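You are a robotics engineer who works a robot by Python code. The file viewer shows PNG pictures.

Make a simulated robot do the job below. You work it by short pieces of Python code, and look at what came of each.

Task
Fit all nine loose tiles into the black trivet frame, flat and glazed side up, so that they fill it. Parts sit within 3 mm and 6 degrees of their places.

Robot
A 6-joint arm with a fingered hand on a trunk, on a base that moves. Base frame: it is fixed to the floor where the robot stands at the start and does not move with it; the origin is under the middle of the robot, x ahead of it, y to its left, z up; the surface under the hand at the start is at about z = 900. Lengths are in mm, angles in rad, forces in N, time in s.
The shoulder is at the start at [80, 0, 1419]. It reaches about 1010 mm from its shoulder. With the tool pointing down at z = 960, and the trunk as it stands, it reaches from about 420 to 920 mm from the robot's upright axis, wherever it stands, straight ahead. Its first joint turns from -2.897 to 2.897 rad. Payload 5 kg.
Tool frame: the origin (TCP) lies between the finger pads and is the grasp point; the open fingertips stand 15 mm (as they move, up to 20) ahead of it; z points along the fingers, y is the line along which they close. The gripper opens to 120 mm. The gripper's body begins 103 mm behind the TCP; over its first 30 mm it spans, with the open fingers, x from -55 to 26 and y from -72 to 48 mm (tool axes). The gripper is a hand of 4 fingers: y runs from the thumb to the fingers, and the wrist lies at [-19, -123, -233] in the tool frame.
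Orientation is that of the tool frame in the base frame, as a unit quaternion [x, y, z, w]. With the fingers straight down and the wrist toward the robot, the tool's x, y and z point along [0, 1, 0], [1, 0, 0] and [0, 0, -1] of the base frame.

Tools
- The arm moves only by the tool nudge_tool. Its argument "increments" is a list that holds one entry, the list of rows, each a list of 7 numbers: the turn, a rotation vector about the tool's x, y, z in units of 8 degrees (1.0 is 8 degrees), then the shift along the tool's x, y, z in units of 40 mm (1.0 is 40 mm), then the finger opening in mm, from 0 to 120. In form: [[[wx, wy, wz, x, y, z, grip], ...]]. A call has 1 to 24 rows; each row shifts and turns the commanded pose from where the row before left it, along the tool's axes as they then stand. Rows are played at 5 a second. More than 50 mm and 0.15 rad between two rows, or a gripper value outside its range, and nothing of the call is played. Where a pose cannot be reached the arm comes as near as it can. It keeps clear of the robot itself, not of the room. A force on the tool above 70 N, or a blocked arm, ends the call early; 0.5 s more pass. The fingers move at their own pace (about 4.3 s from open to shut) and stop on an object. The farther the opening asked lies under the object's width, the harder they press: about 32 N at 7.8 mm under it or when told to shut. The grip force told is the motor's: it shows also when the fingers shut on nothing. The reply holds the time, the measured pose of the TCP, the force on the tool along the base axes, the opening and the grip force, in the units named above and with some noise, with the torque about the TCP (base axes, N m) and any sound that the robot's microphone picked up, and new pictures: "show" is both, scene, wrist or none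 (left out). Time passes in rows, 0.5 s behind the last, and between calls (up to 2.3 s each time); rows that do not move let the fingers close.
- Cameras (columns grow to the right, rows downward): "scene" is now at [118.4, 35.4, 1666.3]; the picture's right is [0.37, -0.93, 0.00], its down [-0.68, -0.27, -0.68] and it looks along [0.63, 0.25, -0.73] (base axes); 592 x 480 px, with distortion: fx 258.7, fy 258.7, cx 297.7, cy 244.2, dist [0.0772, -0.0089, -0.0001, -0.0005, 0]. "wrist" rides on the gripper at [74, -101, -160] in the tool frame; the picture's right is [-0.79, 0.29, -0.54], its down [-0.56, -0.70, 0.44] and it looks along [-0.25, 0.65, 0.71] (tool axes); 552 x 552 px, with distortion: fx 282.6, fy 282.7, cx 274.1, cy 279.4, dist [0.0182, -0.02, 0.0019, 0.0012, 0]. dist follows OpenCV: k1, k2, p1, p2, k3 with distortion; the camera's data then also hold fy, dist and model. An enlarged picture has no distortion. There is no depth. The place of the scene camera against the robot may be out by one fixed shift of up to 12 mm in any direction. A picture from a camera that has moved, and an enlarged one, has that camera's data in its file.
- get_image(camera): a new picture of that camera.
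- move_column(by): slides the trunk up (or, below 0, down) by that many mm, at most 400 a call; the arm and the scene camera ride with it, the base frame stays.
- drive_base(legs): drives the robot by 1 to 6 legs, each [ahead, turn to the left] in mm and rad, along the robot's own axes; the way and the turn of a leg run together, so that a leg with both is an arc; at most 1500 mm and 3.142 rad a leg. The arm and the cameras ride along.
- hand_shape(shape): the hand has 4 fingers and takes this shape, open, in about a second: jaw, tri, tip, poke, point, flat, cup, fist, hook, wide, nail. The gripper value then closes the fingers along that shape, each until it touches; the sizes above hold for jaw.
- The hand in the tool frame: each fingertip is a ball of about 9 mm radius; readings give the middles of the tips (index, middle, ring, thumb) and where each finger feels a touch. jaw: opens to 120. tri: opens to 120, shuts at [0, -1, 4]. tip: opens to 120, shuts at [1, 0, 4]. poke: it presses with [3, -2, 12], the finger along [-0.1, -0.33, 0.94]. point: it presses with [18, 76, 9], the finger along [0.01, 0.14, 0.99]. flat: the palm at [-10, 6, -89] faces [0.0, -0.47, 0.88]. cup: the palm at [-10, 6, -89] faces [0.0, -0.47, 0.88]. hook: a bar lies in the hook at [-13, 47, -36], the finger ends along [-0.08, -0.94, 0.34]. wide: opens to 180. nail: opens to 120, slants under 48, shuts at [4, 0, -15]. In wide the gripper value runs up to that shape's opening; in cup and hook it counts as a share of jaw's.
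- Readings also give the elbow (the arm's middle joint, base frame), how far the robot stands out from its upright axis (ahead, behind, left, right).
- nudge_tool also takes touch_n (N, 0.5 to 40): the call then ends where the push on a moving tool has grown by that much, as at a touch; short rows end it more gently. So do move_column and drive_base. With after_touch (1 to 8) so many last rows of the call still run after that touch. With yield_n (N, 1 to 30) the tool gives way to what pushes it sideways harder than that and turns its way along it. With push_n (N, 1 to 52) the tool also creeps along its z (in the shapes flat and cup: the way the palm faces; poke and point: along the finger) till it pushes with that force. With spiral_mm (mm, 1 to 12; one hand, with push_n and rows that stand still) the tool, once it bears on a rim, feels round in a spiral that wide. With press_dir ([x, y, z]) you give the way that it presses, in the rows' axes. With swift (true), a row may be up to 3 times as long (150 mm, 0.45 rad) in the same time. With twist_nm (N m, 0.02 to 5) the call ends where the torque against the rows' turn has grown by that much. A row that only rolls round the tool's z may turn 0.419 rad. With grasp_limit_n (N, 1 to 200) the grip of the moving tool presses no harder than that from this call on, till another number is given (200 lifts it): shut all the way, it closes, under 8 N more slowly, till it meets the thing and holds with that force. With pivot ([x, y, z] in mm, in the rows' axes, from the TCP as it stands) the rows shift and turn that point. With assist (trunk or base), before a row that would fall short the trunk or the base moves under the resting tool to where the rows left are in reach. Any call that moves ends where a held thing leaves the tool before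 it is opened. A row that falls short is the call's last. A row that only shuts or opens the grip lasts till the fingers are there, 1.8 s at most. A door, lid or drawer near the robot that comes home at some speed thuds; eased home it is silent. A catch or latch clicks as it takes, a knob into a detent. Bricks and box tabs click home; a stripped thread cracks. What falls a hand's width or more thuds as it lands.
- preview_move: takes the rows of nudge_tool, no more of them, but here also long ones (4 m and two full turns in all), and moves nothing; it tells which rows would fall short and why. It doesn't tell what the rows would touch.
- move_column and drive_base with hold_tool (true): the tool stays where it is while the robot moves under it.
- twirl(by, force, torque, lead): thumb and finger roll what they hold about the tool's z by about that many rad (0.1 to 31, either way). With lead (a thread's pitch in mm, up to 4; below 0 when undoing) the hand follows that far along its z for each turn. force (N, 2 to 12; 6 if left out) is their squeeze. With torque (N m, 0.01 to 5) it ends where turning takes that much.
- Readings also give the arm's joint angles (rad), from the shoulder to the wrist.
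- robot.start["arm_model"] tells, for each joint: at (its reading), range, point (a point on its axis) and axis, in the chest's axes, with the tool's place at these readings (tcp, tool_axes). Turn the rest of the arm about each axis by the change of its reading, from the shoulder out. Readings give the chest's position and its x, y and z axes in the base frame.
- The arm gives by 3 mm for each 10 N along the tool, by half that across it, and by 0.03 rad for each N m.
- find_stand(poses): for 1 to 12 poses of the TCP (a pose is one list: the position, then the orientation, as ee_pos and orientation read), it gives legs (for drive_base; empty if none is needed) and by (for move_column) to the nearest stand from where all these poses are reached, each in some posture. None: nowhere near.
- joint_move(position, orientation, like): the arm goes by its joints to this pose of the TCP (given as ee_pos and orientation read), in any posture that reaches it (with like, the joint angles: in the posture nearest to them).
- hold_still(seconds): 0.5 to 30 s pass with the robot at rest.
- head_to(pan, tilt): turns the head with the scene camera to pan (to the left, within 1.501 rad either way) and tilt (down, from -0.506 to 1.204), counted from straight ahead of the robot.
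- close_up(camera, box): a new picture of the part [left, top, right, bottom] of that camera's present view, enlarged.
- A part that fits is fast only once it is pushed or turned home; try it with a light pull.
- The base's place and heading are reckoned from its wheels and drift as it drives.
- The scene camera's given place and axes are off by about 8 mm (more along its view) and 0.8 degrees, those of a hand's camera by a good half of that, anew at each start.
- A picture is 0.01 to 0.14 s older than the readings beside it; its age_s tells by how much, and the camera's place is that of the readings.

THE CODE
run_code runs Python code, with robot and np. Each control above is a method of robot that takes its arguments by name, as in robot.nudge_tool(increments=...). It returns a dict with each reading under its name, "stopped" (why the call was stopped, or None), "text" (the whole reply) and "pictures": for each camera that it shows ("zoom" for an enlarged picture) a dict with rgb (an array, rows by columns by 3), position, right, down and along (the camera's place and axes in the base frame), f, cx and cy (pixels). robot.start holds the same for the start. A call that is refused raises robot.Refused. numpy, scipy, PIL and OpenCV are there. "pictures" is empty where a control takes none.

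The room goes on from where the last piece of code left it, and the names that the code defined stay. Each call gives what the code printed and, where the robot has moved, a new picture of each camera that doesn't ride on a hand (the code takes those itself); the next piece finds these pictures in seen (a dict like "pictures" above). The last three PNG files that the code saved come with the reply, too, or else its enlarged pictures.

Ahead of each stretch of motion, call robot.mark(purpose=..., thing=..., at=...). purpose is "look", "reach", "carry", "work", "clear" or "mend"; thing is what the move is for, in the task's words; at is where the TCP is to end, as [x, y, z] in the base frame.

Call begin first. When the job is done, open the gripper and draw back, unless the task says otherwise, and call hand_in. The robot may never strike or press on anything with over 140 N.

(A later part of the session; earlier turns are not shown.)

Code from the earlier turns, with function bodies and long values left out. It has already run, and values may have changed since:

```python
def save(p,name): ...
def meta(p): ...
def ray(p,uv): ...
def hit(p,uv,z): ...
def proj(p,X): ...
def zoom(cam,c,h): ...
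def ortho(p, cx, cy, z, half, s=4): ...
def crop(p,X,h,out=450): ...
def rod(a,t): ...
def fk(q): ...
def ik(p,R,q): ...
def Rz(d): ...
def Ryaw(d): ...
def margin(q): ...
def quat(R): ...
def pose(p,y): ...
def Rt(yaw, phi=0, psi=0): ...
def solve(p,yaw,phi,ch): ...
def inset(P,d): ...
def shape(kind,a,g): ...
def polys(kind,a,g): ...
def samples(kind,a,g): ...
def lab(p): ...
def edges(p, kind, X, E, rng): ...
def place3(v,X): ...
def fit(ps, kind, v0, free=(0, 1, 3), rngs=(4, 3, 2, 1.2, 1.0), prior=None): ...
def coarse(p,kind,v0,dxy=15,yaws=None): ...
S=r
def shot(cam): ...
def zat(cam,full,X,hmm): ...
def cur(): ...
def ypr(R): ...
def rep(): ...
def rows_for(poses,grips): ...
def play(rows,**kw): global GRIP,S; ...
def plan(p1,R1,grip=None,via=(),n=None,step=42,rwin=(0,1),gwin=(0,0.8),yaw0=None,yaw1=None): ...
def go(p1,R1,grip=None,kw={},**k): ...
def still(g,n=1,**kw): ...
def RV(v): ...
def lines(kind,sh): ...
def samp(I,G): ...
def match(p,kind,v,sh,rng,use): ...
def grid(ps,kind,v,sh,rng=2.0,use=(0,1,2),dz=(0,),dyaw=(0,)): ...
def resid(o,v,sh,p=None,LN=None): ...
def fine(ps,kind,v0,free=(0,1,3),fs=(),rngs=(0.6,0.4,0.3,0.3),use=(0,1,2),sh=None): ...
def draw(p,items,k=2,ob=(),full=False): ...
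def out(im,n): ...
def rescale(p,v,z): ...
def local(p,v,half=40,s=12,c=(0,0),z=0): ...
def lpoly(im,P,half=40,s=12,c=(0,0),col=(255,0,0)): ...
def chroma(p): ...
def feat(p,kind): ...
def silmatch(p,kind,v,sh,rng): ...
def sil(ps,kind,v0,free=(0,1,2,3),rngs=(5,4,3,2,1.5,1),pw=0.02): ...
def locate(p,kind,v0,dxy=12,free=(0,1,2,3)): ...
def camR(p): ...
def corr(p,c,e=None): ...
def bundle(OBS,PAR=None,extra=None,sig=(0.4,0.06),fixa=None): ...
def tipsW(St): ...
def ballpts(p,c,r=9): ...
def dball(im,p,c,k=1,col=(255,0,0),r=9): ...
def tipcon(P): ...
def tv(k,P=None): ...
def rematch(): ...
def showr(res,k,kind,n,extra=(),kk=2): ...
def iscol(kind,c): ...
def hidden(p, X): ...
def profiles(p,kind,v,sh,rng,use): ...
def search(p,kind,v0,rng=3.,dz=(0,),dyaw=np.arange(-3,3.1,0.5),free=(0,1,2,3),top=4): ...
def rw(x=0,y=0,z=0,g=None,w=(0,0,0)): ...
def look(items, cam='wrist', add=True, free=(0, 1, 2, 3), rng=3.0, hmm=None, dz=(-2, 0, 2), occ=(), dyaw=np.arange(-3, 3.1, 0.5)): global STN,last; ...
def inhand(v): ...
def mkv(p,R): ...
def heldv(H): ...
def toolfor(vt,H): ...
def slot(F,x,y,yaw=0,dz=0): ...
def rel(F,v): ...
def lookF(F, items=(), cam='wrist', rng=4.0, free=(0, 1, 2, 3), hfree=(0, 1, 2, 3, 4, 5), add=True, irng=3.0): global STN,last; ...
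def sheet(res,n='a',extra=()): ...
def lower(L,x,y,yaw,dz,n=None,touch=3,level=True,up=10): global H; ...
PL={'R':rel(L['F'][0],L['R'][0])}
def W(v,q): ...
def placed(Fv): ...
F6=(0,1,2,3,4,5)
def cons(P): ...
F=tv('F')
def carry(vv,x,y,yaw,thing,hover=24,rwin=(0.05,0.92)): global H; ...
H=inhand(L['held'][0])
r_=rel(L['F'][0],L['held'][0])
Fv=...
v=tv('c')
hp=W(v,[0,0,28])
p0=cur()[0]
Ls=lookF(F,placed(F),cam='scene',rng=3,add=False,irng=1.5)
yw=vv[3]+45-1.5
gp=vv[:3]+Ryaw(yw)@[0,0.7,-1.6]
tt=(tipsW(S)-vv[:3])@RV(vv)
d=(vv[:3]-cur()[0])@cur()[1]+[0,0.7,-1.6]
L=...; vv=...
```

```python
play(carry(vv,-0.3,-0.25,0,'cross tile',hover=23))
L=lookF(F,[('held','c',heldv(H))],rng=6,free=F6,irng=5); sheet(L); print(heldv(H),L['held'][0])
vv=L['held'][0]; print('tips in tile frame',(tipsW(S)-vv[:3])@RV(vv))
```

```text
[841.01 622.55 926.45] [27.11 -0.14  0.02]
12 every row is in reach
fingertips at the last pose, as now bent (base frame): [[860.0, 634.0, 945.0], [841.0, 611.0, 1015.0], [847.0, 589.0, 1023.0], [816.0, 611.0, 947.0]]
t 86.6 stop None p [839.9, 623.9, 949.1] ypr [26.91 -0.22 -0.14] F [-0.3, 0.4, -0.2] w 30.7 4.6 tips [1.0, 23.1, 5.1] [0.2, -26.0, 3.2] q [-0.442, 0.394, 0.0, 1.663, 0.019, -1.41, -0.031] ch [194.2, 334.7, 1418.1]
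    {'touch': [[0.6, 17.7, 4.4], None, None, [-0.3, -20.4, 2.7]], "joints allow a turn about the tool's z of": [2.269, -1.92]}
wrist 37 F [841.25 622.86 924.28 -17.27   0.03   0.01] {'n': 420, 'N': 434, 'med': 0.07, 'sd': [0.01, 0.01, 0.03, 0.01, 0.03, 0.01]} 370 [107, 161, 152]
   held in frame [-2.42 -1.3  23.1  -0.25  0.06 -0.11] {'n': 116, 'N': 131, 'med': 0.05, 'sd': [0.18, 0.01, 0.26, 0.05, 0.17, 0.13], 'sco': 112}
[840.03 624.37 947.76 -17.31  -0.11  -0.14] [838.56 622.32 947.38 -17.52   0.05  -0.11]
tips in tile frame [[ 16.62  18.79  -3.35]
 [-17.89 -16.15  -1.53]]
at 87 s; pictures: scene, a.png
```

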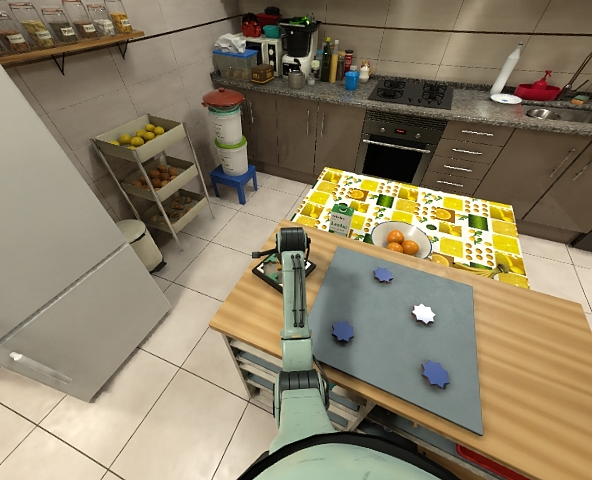

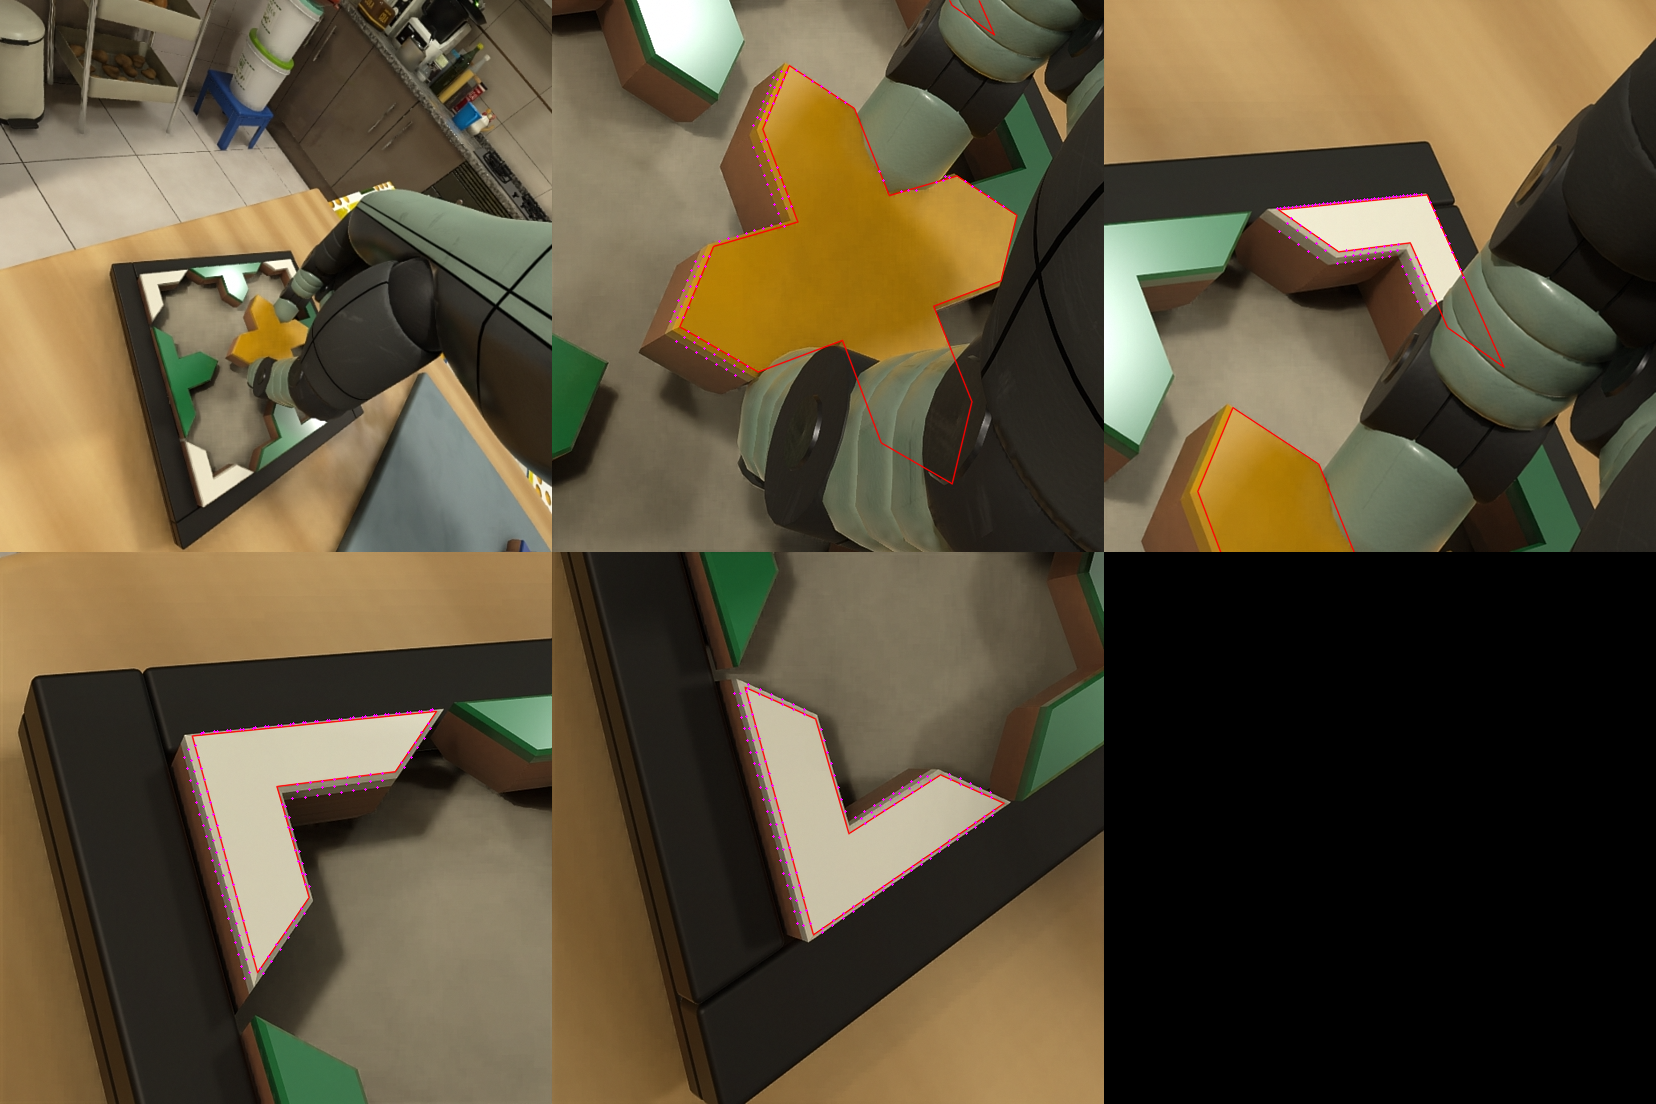

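```python
Fv=L['F'][0]
lower(L,-0.3,-0.25,0,3,n=6,up=14,level=False)
L=lookF(Fv,[('held','c',heldv(H))],rng=3,free=F6); r_=rel(L['F'][0],L['held'][0])
if not S['stopped'] and np.abs(r_[:2]).max()<2 and abs(r_[3])<2:
    Fv=L['F'][0]; lower(L,-0.3,-0.25,0,0.0,n=3,level=False)
    L=lookF(Fv,[('held','c',heldv(H))],rng=3,free=F6)
sheet(L)
```

```text
aim [842.23 624.29 929.  ] [27.16 -0.22 -0.14]
t 88.0 stop None p [841.6, 623.0, 929.8] ypr [27.33 -0.12 -0.2 ] F [0.1, 0.0, -0.2] w 29.9 5.6 tips [0.7, 24.7, 4.2] [0.2, -26.0, 3.2] q [-0.436, 0.382, 0.0, 1.621, 0.028, -1.354, -0.044] ch [194.2, 334.8, 1418.1]
    {'touch': [[0.8, 19.3, 4.7], None, None, [0.0, -20.1, 3.2]], "joints allow a turn about the tool's z of": [2.094, -1.92]}
wrist 38 F [841.61 623.39 925.19 -17.21   0.06   0.01] {'n': 401, 'N': 410, 'med': 0.09, 'sd': [0.01, 0.01, 0.03, 0.01, 0.04, 0.01]} 346 [88, 161, 152]
   held in frame [ 0.09 -0.74  2.8   0.69 -0.02 -0.1 ] {'n': 113, 'N': 124, 'med': 0.05, 'sd': [0.18, 0.01, 0.26, 0.05, 0.16, 0.13], 'sco': 110}
aim [841.38 623.59 927.  ] [26.63 -0.12 -0.19]
t 88.9 stop None p [840.9, 623.6, 926.2] ypr [26.91 -0.22 -0.14] F [-0.2, 0.6, -0.7] w 29.9 4.5 tips [0.7, 24.7, 4.2] [0.2, -26.0, 3.2] q [-0.442, 0.379, 0.0, 1.618, 0.019, -1.347, -0.033] ch [194.1, 334.8, 1418.1]
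    {'touch': [[1.1, 18.8, 6.1], None, None, [0.5, -19.7, 2.6]], "joints allow a turn about the tool's z of": [2.094, -1.92]}
wrist 39 F [841.62 623.16 924.71 -17.08   0.01   0.07] {'n': 399, 'N': 407, 'med': 0.08, 'sd': [0.01, 0.01, 0.03, 0.01, 0.04, 0.01]} 345 [85, 162, 152]
   held in frame [-0.82  0.1  -0.05  0.22  0.03 -0.07] {'n': 111, 'N': 123, 'med': 0.05, 'sd': [0.18, 0.01, 0.26, 0.05, 0.16, 0.13], 'sco': 109}
at 89 s; pictures: scene, a.png
```

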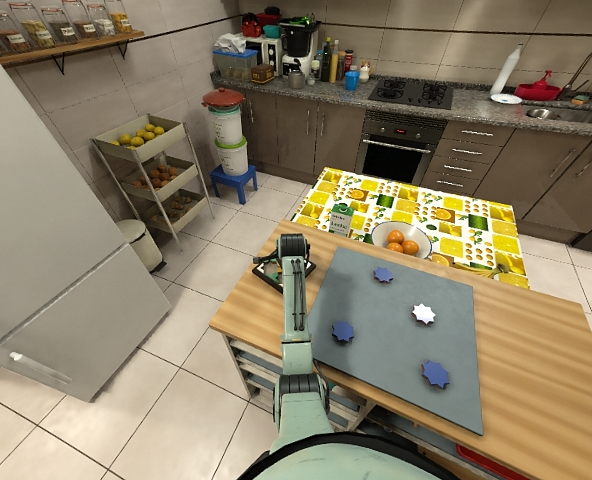

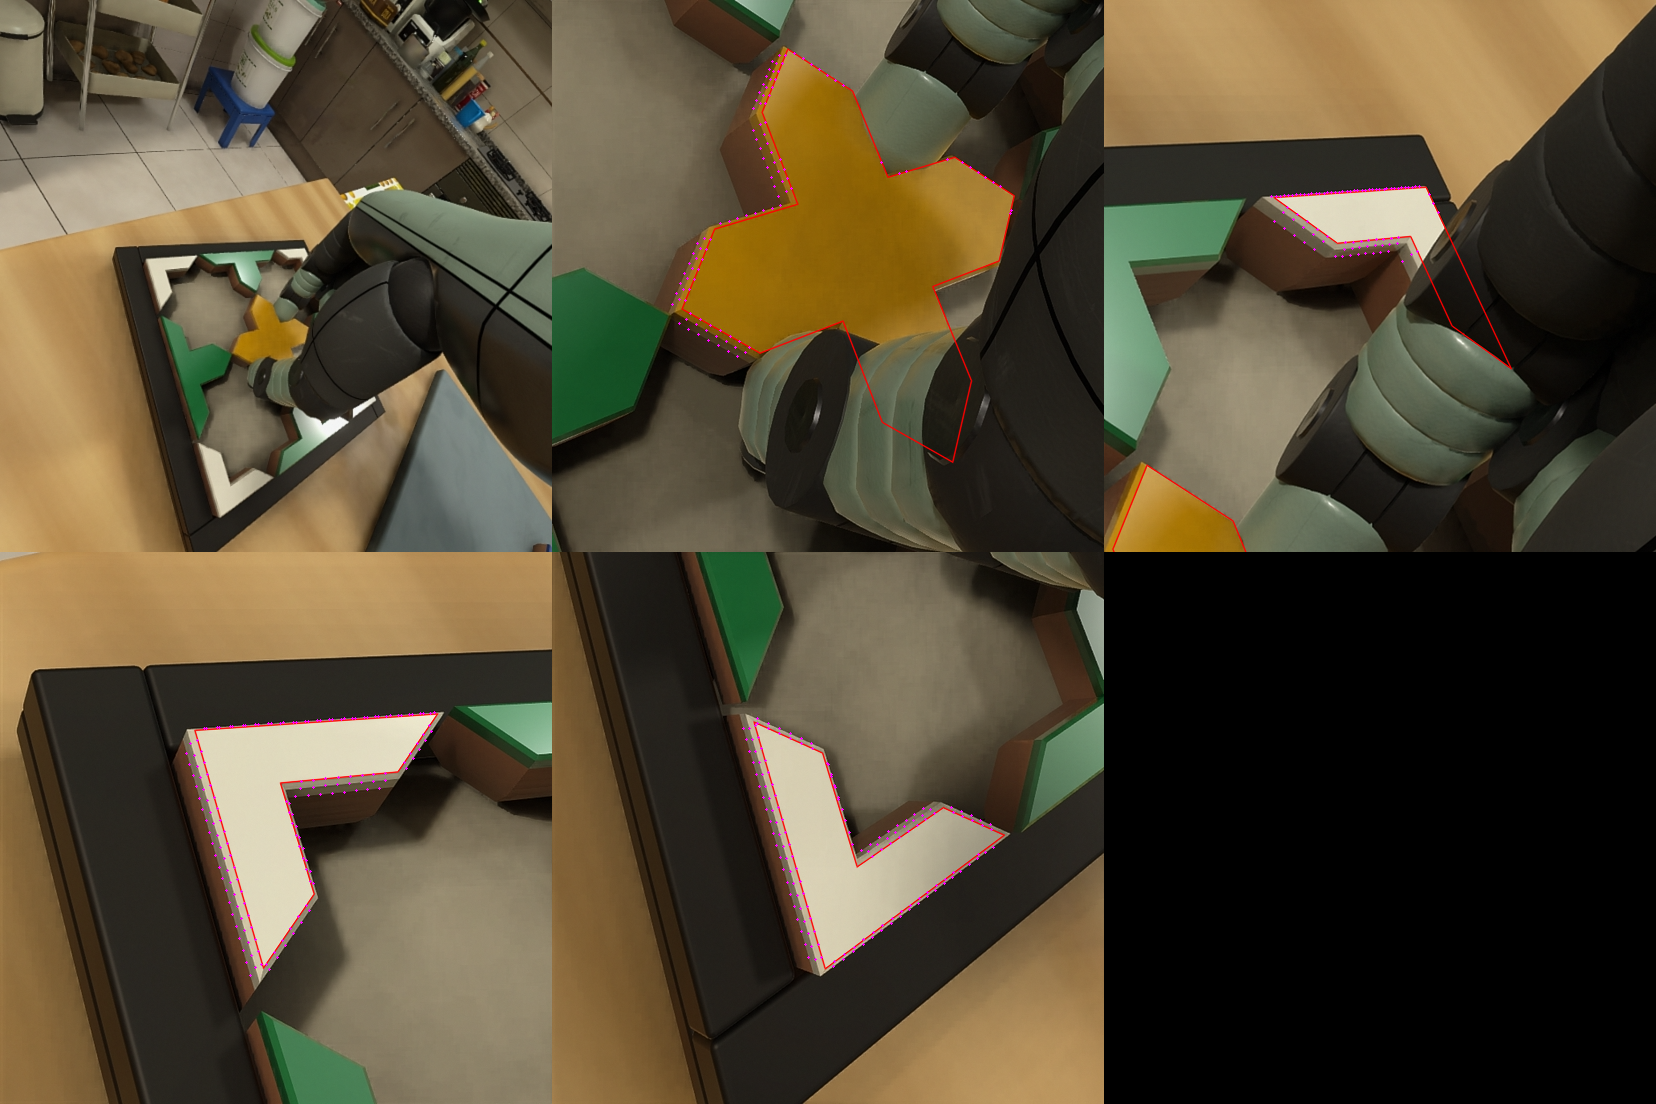

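```python
from scipy.optimize import minimize
def sdist(Q,P):
    A=P[None]-Q[:,None]; B=np.roll(A,-1,1); E=B-A; t=np.clip(-(A*E).sum(2)/(E*E).sum(2),0,1); d=np.linalg.norm(A+E*t[...,None],axis=2).min(1)
    wn=np.arctan2(A[...,0]*B[...,1]-A[...,1]*B[...,0],(A*B).sum(2)).sum(1); return np.where(np.abs(wn)>3,-d,d)
def p2(kind,r): return shape(kind,70,0.5)@Rz(r[3])[:2,:2].T+r[:2]
def kindof(k): return 'c' if k=='C' else 's' if k[0]=='S' else 'h'
def clear(r,PL):
    St=p2('s',np.array(r,float)); N=[p2(kindof(k),v) for k,v in PL.items() if k[0]!='S']+polys('F',70,0.5)
    return np.concatenate([np.r_[sdist(St,P),sdist(P,St)] for P in N])
def bestslot(sx,sy,PL):
    f=lambda x: np.log(np.exp(-clear([35*sx+x[0],35*sy+x[1],0,x[2]],PL)*15).sum())
    x=minimize(f,[0,0,0],method='Powell').x; r=np.array([35*sx+x[0],35*sy+x[1],0,x[2]]); return r,round(float(clear(r,PL).min()),2)
r_=rel(L['F'][0],L['held'][0])
for c in (r_,np.array([-0.3,-0.25,0,0]),np.zeros(4)):
    print(c[:4],[bestslot(sx,sy,dict(PL,C=c)) for sx,sy in ((1,1),(1,-1),(-1,1),(-1,-1))])
```

```text
[-0.82  0.1  -0.05  0.22] [(array([34.66, 35.07,  0.  , -0.36]), 0.95), (array([ 34.6 , -35.11,   0.  ,   0.  ]), 0.88), (array([-35.48,  35.04,   0.  ,  -0.08]), 0.53), (array([-35.06, -35.54,   0.  ,   0.27]), 0.29)]
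[-0.3  -0.25  0.    0.  ] [(array([34.85, 34.9 ,  0.  , -0.  ]), 1.1), (array([ 34.84, -35.16,   0.  ,   0.14]), 0.86), (array([-35.47,  34.82,   0.  ,  -0.06]), 0.52), (array([-34.95, -35.64,   0.  ,  -0.06]), 0.3)]
[0. 0. 0. 0.] [(array([35., 35.,  0.,  0.]), 1.0), (array([ 34.97, -35.08,   0.  ,  -0.06]), 0.87), (array([-35.47,  34.84,   0.  ,  -0.06]), 0.52), (array([-34.94, -35.65,   0.  ,  -0.08]), 0.3)]
at 89 s; pictures: none, as the robot has not moved
```

```python
PL['C']=r_
robot.mark(purpose='clear',thing='cross tile',at=(cur()[0]+[0,0,20]).tolist())
play([rw(g=42),rw(z=-6,g=46),rw(z=-14,g=50)])
def hoverstar(k,off):
    v=tv(k); yw=v[3]+off-0.5; gp=W(v,[0,0,1.6])
    robot.mark(purpose='reach',thing='star tile',at=gp.tolist())
    hp=W(v,[0,0,28]); p0=cur()[0]
    go(hp,Ryaw(yw),67,via=[p0+[0,0,25],hp+[0,0,30]],rwin=(0.05,0.95),gwin=(0.0,0.8))
    L=look([(k,'s',v)],rng=6,dz=(-3,-1.5,0,1.5,3)); showr(L,k,'s','a',kk=1)
    vv=L[k][0]; print('tile in tool',inhand(vv)[0])
    Ls=lookF(F,placed(F),cam='scene',rng=3,add=False,irng=1.5); out(draw(Ls['F'][1][0],[],2),'b')
    return vv,Ls
vv,Ls=hoverstar('s3',22.5)
```

```text
t 90.8 stop None p [841.3, 623.4, 946.9] ypr [26.91 -0.32 -0.08] F [-0.3, 0.2, 0.2] w 48.9 0.0 tips [0.0, 34.1, 5.1] [0.5, -35.4, 2.7] q [-0.442, 0.393, 0.0, 1.656, 0.019, -1.398, -0.031] ch [194.1, 334.8, 1418.0]
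    {"joints allow a turn about the tool's z of": [2.269, -1.92]}
t 93.3 stop None p [682.8, 366.4, 957.9] ypr [14.13  0.23  0.11] F [0.9, -0.1, -0.6] w 67.8 0.2 tips [0.0, 43.7, 5.0] [0.3, -44.4, 3.2] q [0.054, -0.082, 0.0, 2.325, 0.187, -1.623, -0.237] ch [193.9, 334.7, 1418.1]
    {"joints allow a turn about the tool's z of": [1.222, -0.873]}
wrist 40 s3 [684.58 366.41 928.6   -7.41   0.     0.  ] {'n': 146, 'N': 161, 'med': 0.08, 'sd': [0.04, 0.02, 0.08, 0.03], 'sco': 130}
tile in tool [-0.48  1.85 29.29]
scene 41 F [842.64 623.53 924.5  -17.17   0.     0.  ] {'n': 475, 'N': 603, 'med': 0.23, 'sd': [0.19, 0.1, 0.26, 0.03]} 298 [475]
   R in frame [ -0.64 -71.01   0.    -0.02   0.     0.  ] {'n': 98, 'N': 163, 'med': 0.18, 'sd': [0.1, 0.06, 0.2], 'sco': 78}
   Fa in frame [70.8  -0.3   0.   89.97  0.    0.  ] {'n': 175, 'N': 191, 'med': 0.2, 'sd': [0.05, 0.07, 0.13], 'sco': 122}
   N in frame [-69.97  -1.09   0.   -88.97   0.     0.  ] {'n': 216, 'N': 237, 'med': 0.41, 'sd': [0.05, 0.07, 0.12], 'sco': 125}
   Le in frame [ -0.57  70.42   0.   179.22   0.     0.  ] {'n': 219, 'N': 236, 'med': 0.21, 'sd': [0.07, 0.04, 0.12], 'sco': 144}
   C in frame [-0.96 -0.48  0.   -0.27  0.    0.  ] {'n': 218, 'N': 272, 'med': 0.29, 'sd': [0.05, 0.05, 0.12], 'sco': 138}
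at 93 s; pictures: scene, a.png, b.png
```

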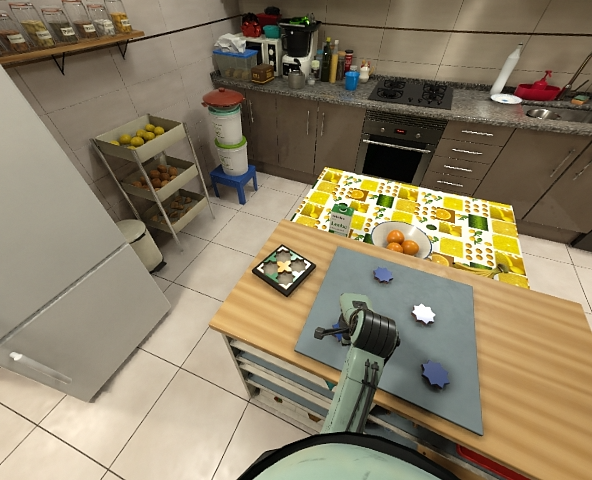

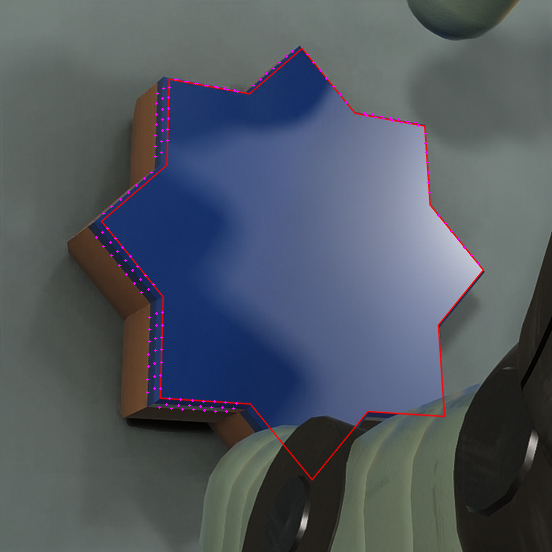

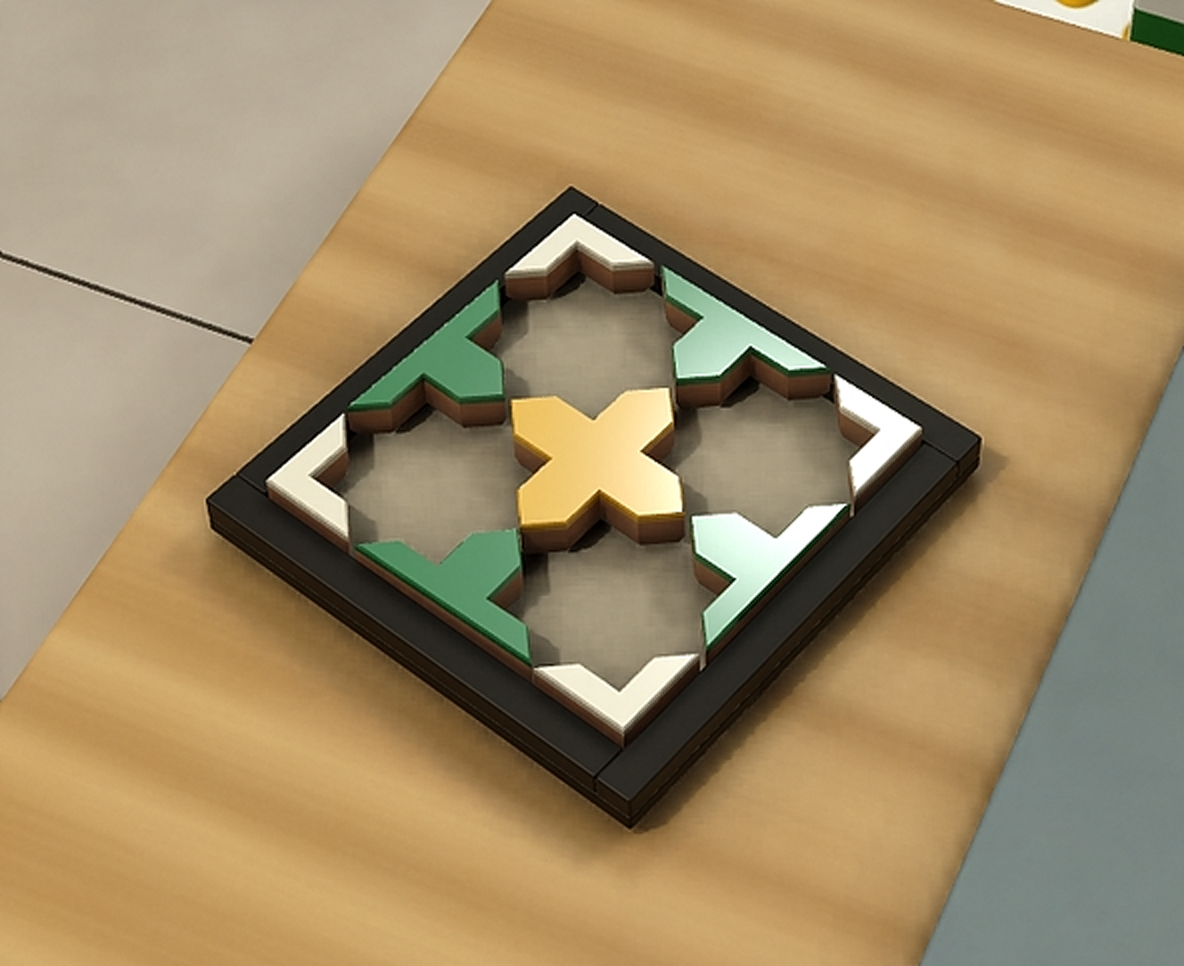

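```python
def grabstar(k,vv,off):
    R=Rt(vv[3]+off-0.5,0,-1.4); o=np.array([0,0.6,-2.5]); gp=vv[:3]+R@o
    go(gp,R,67,via=[gp+[0,0,16]],n=4,kw=dict(touch_n=3))
    L=look([(k,'s',vv)],rng=3,add=False); vv=L[k][0]
    d=(vv[:3]-cur()[0])@cur()[1]+o; print(d)
    if S['stopped'] or np.abs(d).max()>2.5: showr(L,k,'s','a'); return None
    play([rw(*d,60),rw(g=0),rw(g=0)],grasp_limit_n=12)
    L=look([('held','s',vv)],free=F6,dyaw=np.arange(-4,4.1,.5),rng=4); showr(L,'held','s','a',kk=1)
    vv=L['held'][0]; print('tips in tile frame',(tipsW(S)-vv[:3])@RV(vv)); return vv
PL['C']=rel(Ls['F'][0],Ls['C'][0])
print([bestslot(sx,sy,PL) for sx,sy in ((1,1),(1,-1),(-1,1),(-1,-1))])
vh=grabstar('s3',vv,22.5)
```

```text
[(array([34.62, 34.88,  0.  ,  0.03]), 1.1), (array([ 34.55, -35.31,   0.  ,   0.55]), 0.79), (array([-35.49,  34.84,   0.  ,  -0.16]), 0.52), (array([-35.21, -35.59,   0.  ,   0.32]), 0.2)]
t 94.8 stop None p [685.8, 367.5, 930.2] ypr [14.54 -1.08  0.11] F [0.3, 0.0, 0.8] w 67.8 0.0 tips [0.0, 43.7, 5.0] [0.3, -44.4, 3.2] q [0.059, -0.127, 0.0, 2.269, 0.197, -1.504, -0.269] ch [194.1, 334.7, 1418.1]
    {"joints allow a turn about the tool's z of": [1.396, -1.047]}
wrist 42 s3 [685.63 367.06 927.67  -7.52   0.     0.  ] {'n': 132, 'N': 144, 'med': 0.08, 'sd': [0.05, 0.02, 0.08, 0.03], 'sco': 116}
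[-0.39  0.28  0.03]
t 96.9 stop None p [685.8, 367.5, 930.0] ypr [14.54 -0.98  0.04] F [0.3, 0.8, 0.4] w 48.0 12.0 tips [0.2, 33.2, 5.2] [-0.1, -34.7, 3.9] q [0.059, -0.127, 0.0, 2.269, 0.195, -1.504, -0.269] ch [194.1, 334.6, 1418.1]
    {'mean force': [0.02, -0.22, 0.0], 'touch': [[0.4, 27.4, 4.5], None, None, [-1.0, -28.5, 3.3]], "joints allow a turn about the tool's z of": [1.396, -1.047]}
wrist 43 held [686.12 367.16 928.55  -7.94   0.12  -0.59] {'n': 116, 'N': 124, 'med': 0.08, 'sd': [0.13, 0.03, 0.17, 0.04, 0.1, 0.1], 'sco': 104}
tips in tile frame [[ 30.27  13.19  -3.53]
 [-32.36 -13.05  -2.68]]
at 97 s; pictures: scene, a.png
```

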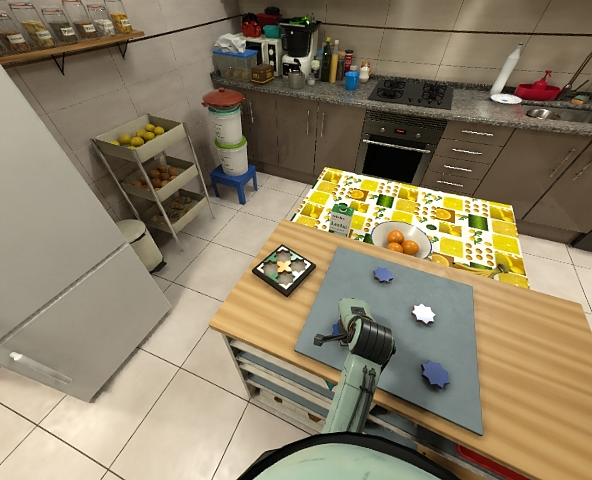

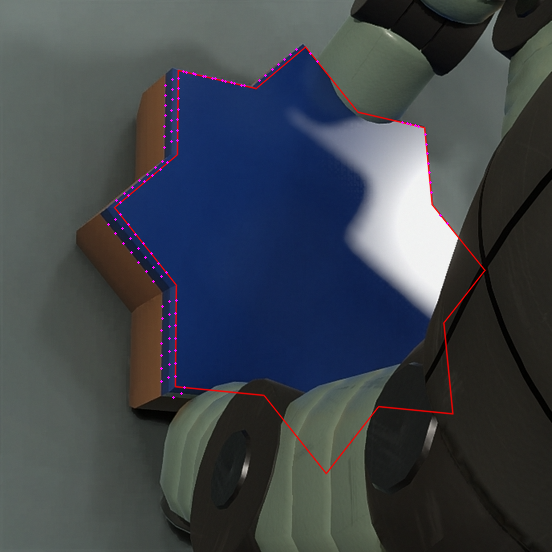

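```python
tg,_=bestslot(1,1,PL)
play(carry(vh,tg[0],tg[1],tg[3],'star tile',hover=22))
L=lookF(F,[('held','s',heldv(H))]+[i for i in placed(F) if i[0] in ('C','Le','N')],rng=6,irng=3); sheet(L); print(heldv(H),L['held'][0])
vv=L['held'][0]; print('tips in tile frame',(tipsW(S)-vv[:3])@RV(vv))
```

```text
[884.6  646.71 926.56] [ 5.4  -0.38  0.07]
13 every row is in reach
fingertips at the last pose, as now bent (base frame): [[917.0, 650.0, 945.0], [880.0, 635.0, 1015.0], [878.0, 613.0, 1024.0], [849.0, 644.0, 946.0]]
t 100.4 stop None p [883.9, 647.1, 949.1] ypr [ 5.84 -0.73  0.04] F [-1.1, -0.5, 0.1] w 47.9 11.8 tips [0.0, 31.6, 4.7] [-0.1, -34.7, 3.9] q [-0.529, 0.51, 0.0, 1.466, -0.258, -1.367, 0.394] ch [194.2, 334.7, 1418.1]
    {'touch': [[-0.5, 27.2, 4.9], None, None, [-0.3, -27.8, 4.3]], "joints allow a turn about the tool's z of": [1.396, -1.92]}
wrist 44 F [842.63 624.85 924.85 -17.15   0.     0.  ] {'n': 229, 'N': 230, 'med': 0.16, 'sd': [0.01, 0.01, 0.02, 0.01]} 204 [31, 66, 132]
   held in frame [32.86 34.71 23.16  0.54  0.25 -0.65] {'n': 106, 'N': 123, 'med': 0.09, 'sd': [0.13, 0.05, 0.18, 0.06, 0.1, 0.13], 'sco': 93}
   N in frame [-70.03  -0.98   0.   -88.81   0.     0.  ] {'n': 155, 'N': 173, 'med': 0.21, 'sd': [0.01, 0.02, 0.03], 'sco': 116}
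   Le in frame [ -0.61  70.42   0.   179.33   0.     0.  ] {'n': 215, 'N': 223, 'med': 0.13, 'sd': [0.01, 0.01, 0.02], 'sco': 170}
   C in frame [-0.79 -0.45  0.   -0.23  0.    0.  ] {'n': 188, 'N': 203, 'med': 0.08, 'sd': [0.01, 0.01, 0.02], 'sco': 161}
[884.16 646.72 947.65 -16.65   0.01  -0.35] [884.27 648.32 948.01 -16.6    0.05  -0.69]
tips in tile frame [[ 29.22  10.8   -3.58]
 [-32.02 -14.6   -2.82]]
at 100 s; pictures: scene, a.png
```

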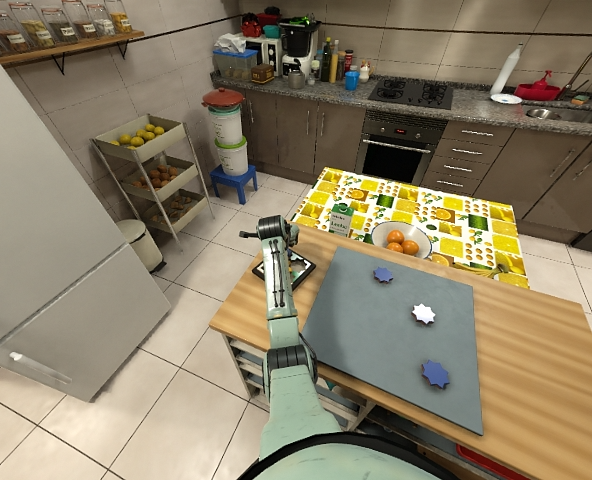

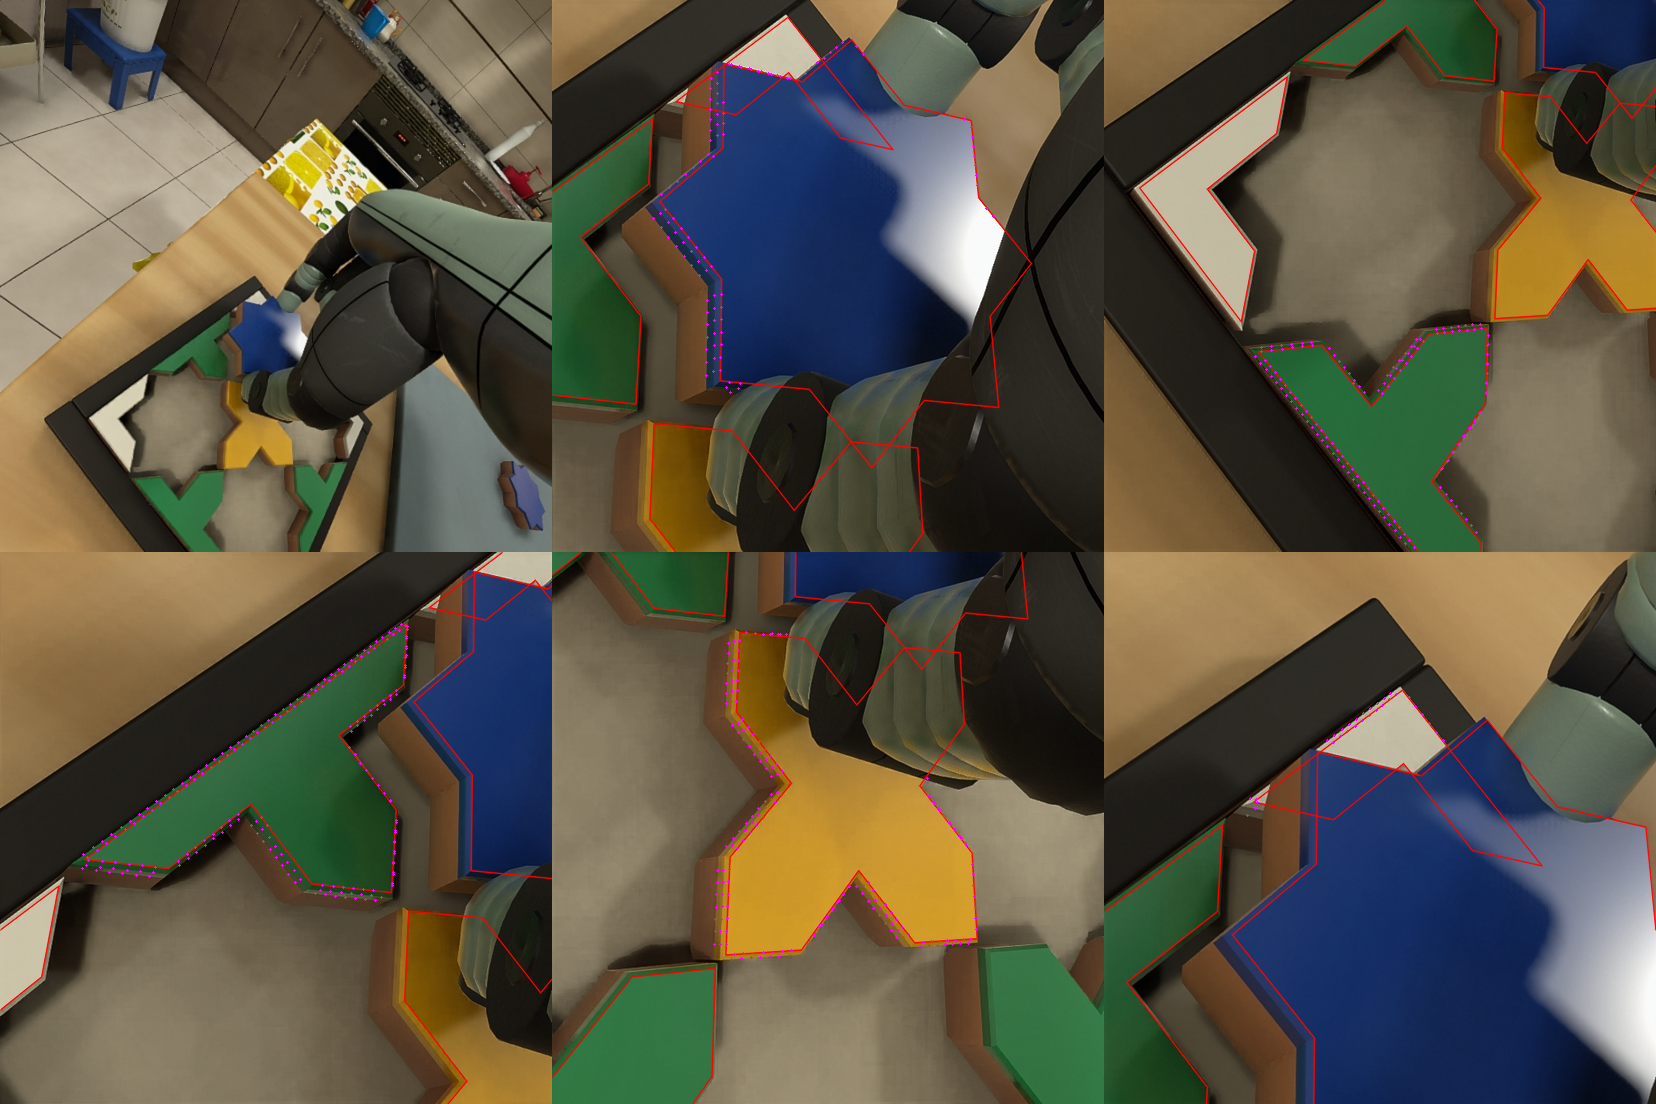

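```python
Fv=L['F'][0]
for k in ('C','Le','N'): PL[k]=rel(Fv,L[k][0])
tg,cl=bestslot(1,1,PL); print(tg,cl)
lower(L,tg[0],tg[1],tg[3],15,n=4,up=-1)
L=lookF(Fv,[('held','s',heldv(H))]+[i for i in placed(Fv) if i[0] in ('C','Le')],rng=3,irng=3); sheet(L)
```

```text
[34.67 34.88  0.    0.02] 1.1
aim [885.68 646.74 940.95] [ 5.32 -0.04  0.06]
t 101.9 stop None p [886.0, 645.9, 942.0] ypr [ 5.27 -0.32 -0.18] F [-0.2, -0.3, -0.9] w 48.0 11.4 tips [0.4, 32.7, 4.7] [-0.1, -34.7, 3.9] q [-0.527, 0.513, 0.0, 1.442, -0.262, -1.356, 0.405] ch [194.3, 334.9, 1418.1]
    {'touch': [[0.2, 27.3, 5.1], None, None, [0.1, -27.4, 3.4]], "joints allow a turn about the tool's z of": [1.396, -1.745]}
wrist 45 F [842.46 623.26 925.82 -17.18   0.     0.  ] {'n': 231, 'N': 235, 'med': 0.12, 'sd': [0.01, 0.01, 0.02, 0.01]} 216 [30, 69, 132]
   held in frame [34.87 34.19 15.34  0.41 -0.42 -0.28] {'n': 105, 'N': 124, 'med': 0.07, 'sd': [0.13, 0.06, 0.19, 0.05, 0.1, 0.11], 'sco': 91}
   Le in frame [ -0.69  70.4    0.   179.32   0.     0.  ] {'n': 219, 'N': 223, 'med': 0.11, 'sd': [0.01, 0.01, 0.02], 'sco': 183}
   C in frame [-0.83 -0.34  0.   -0.19  0.    0.  ] {'n': 187, 'N': 201, 'med': 0.08, 'sd': [0.01, 0.01, 0.02], 'sco': 162}
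at 102 s; pictures: scene, a.png
```

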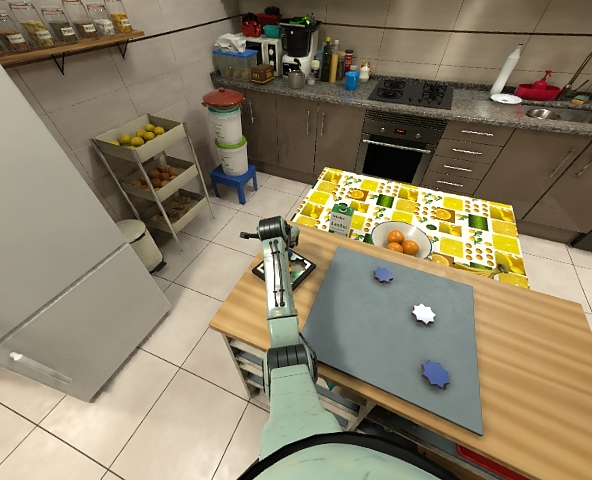

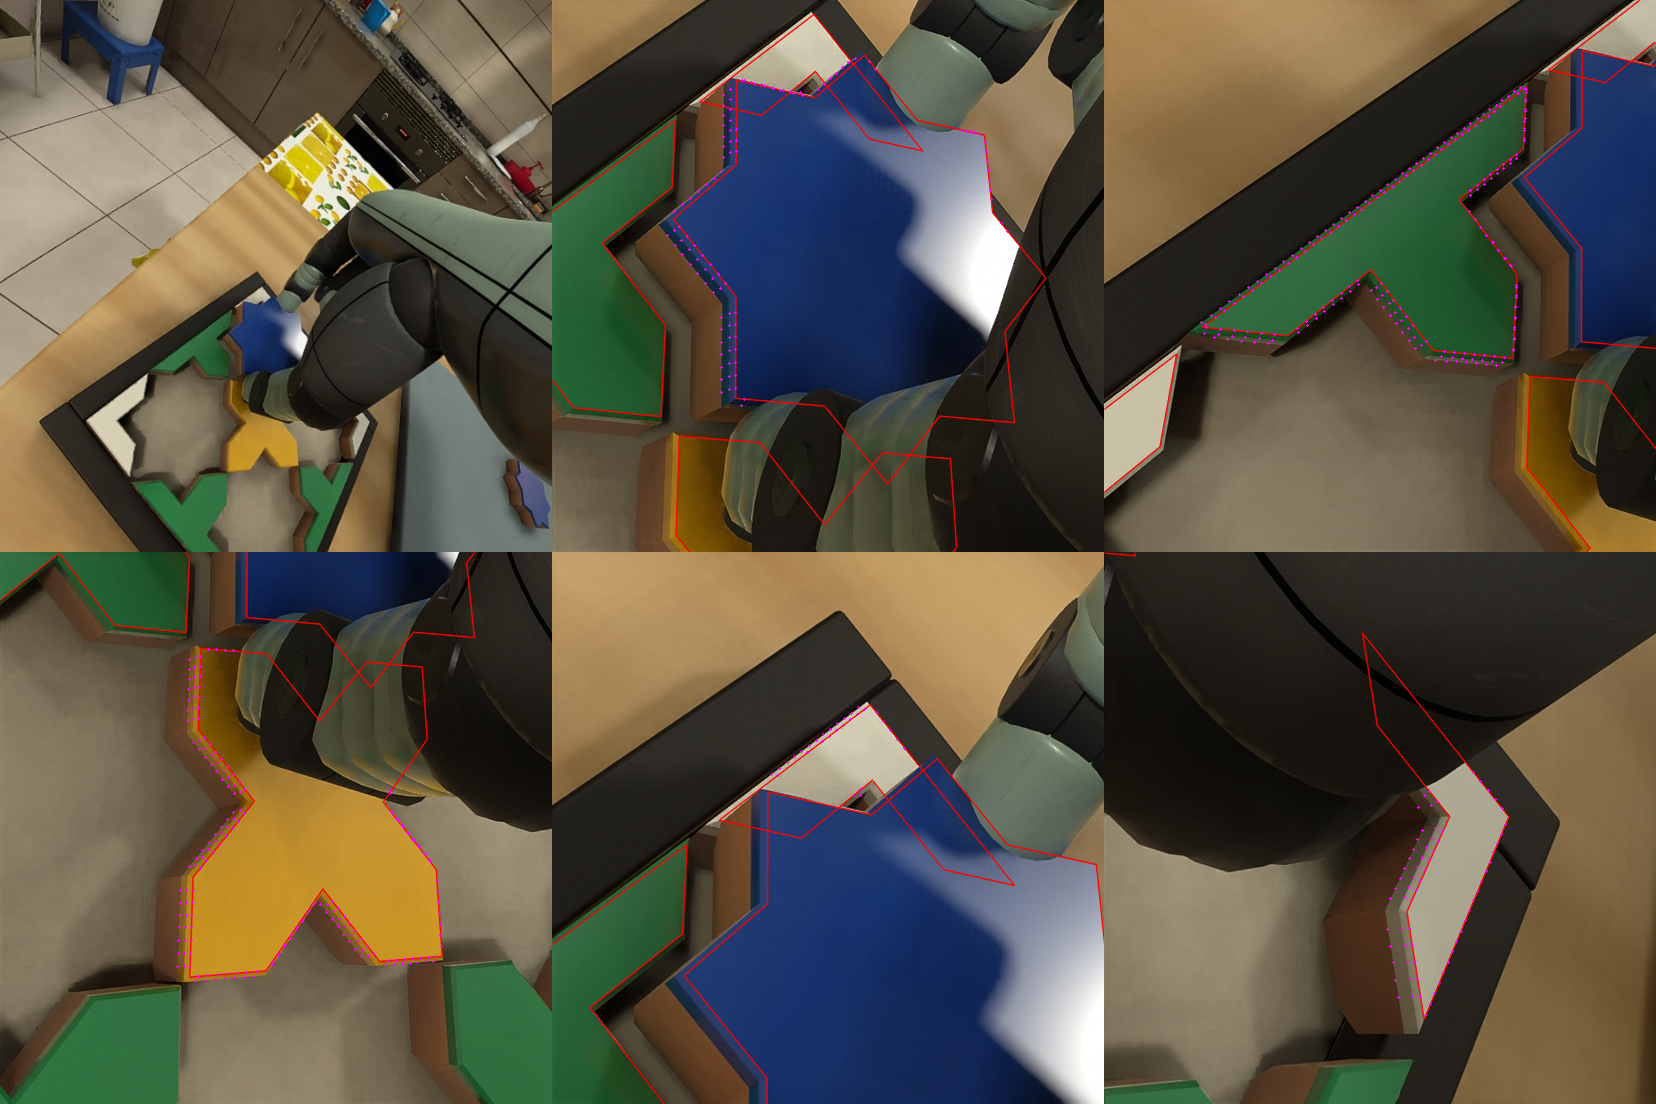

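```python
def dropstar(L,tg,name,dz,near):
    Fv=L['F'][0]
    lower(L,tg[0],tg[1],tg[3],dz,n=2,level=False)
    L=lookF(Fv,[('held','s',heldv(H))],rng=3,irng=3); r_=rel(L['F'][0],L['held'][0]); Fv=L['F'][0]
    if not S['stopped'] and np.linalg.norm(r_[:2]-tg[:2])<0.7 and abs(r_[3]-tg[3])<1.0:
        robot.mark(purpose='clear',thing='star tile',at=(cur()[0]+[0,0,10]).tolist())
        play([rw(g=61)])
        L=lookF(Fv,[('held','s',slot(Fv,tg[0],tg[1],tg[3]))]+[i for i in placed(Fv) if i[0] in near],rng=3,irng=3)
    sheet(L); return L
L=dropstar(L,tg,'S1',14.0,('C','Le'))
```

```text
aim [886.01 646.62 940.66] [ 4.88 -0.32 -0.18]
t 103.0 stop None p [885.2, 647.6, 940.0] ypr [ 4.94 -0.32 -0.01] F [-0.6, 0.7, -0.4] w 48.0 12.0 tips [0.4, 32.7, 4.7] [-0.1, -34.7, 3.9] q [-0.531, 0.515, 0.0, 1.435, -0.269, -1.354, 0.417] ch [194.2, 334.8, 1418.1]
    {'touch': [[-0.4, 27.5, 5.3], None, None, [0.4, -28.3, 3.3]], "joints allow a turn about the tool's z of": [1.396, -1.745]}
wrist 46 F [841.63 622.9  925.74 -17.23   0.     0.  ] {'n': 232, 'N': 237, 'med': 0.14, 'sd': [0.01, 0.01, 0.02, 0.01]} 215 [31, 69, 132]
   held in frame [34.48 35.13 13.92  0.12 -0.52 -0.11] {'n': 107, 'N': 122, 'med': 0.08, 'sd': [0.16, 0.07, 0.23, 0.05, 0.12, 0.12], 'sco': 94}
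t 104.5 stop None p [885.2, 647.6, 940.3] ypr [ 4.94 -0.32 -0.01] F [-0.4, -0.8, -0.5] w 61.7 0.1 tips [0.0, 39.4, 5.7] [-0.2, -41.6, 4.7] q [-0.531, 0.515, 0.0, 1.435, -0.269, -1.354, 0.417] ch [194.1, 334.8, 1418.1]
    {'mean force': [-0.29, 0.13, -0.44], "joints allow a turn about the tool's z of": [1.396, -1.745]}
wrist 47 F [841.62 622.92 925.72 -17.22   0.     0.  ] {'n': 296, 'N': 300, 'med': 0.12, 'sd': [0.01, 0.01, 0.01, 0.01]} 274 [102, 62, 132]
   held in frame [33.19 34.23  0.23 -0.15 -0.05  0.06] {'n': 118, 'N': 123, 'med': 0.13, 'sd': [0.13, 0.06, 0.21, 0.05, 0.09, 0.13], 'sco': 87}
   Le in frame [ -0.62  70.39   0.   179.31   0.     0.  ] {'n': 212, 'N': 223, 'med': 0.1, 'sd': [0.01, 0.01, 0.02], 'sco': 180}
   C in frame [-0.79 -0.45  0.   -0.2   0.    0.  ] {'n': 167, 'N': 184, 'med': 0.07, 'sd': [0.01, 0.01, 0.03], 'sco': 145}
at 105 s; pictures: scene, a.png
```

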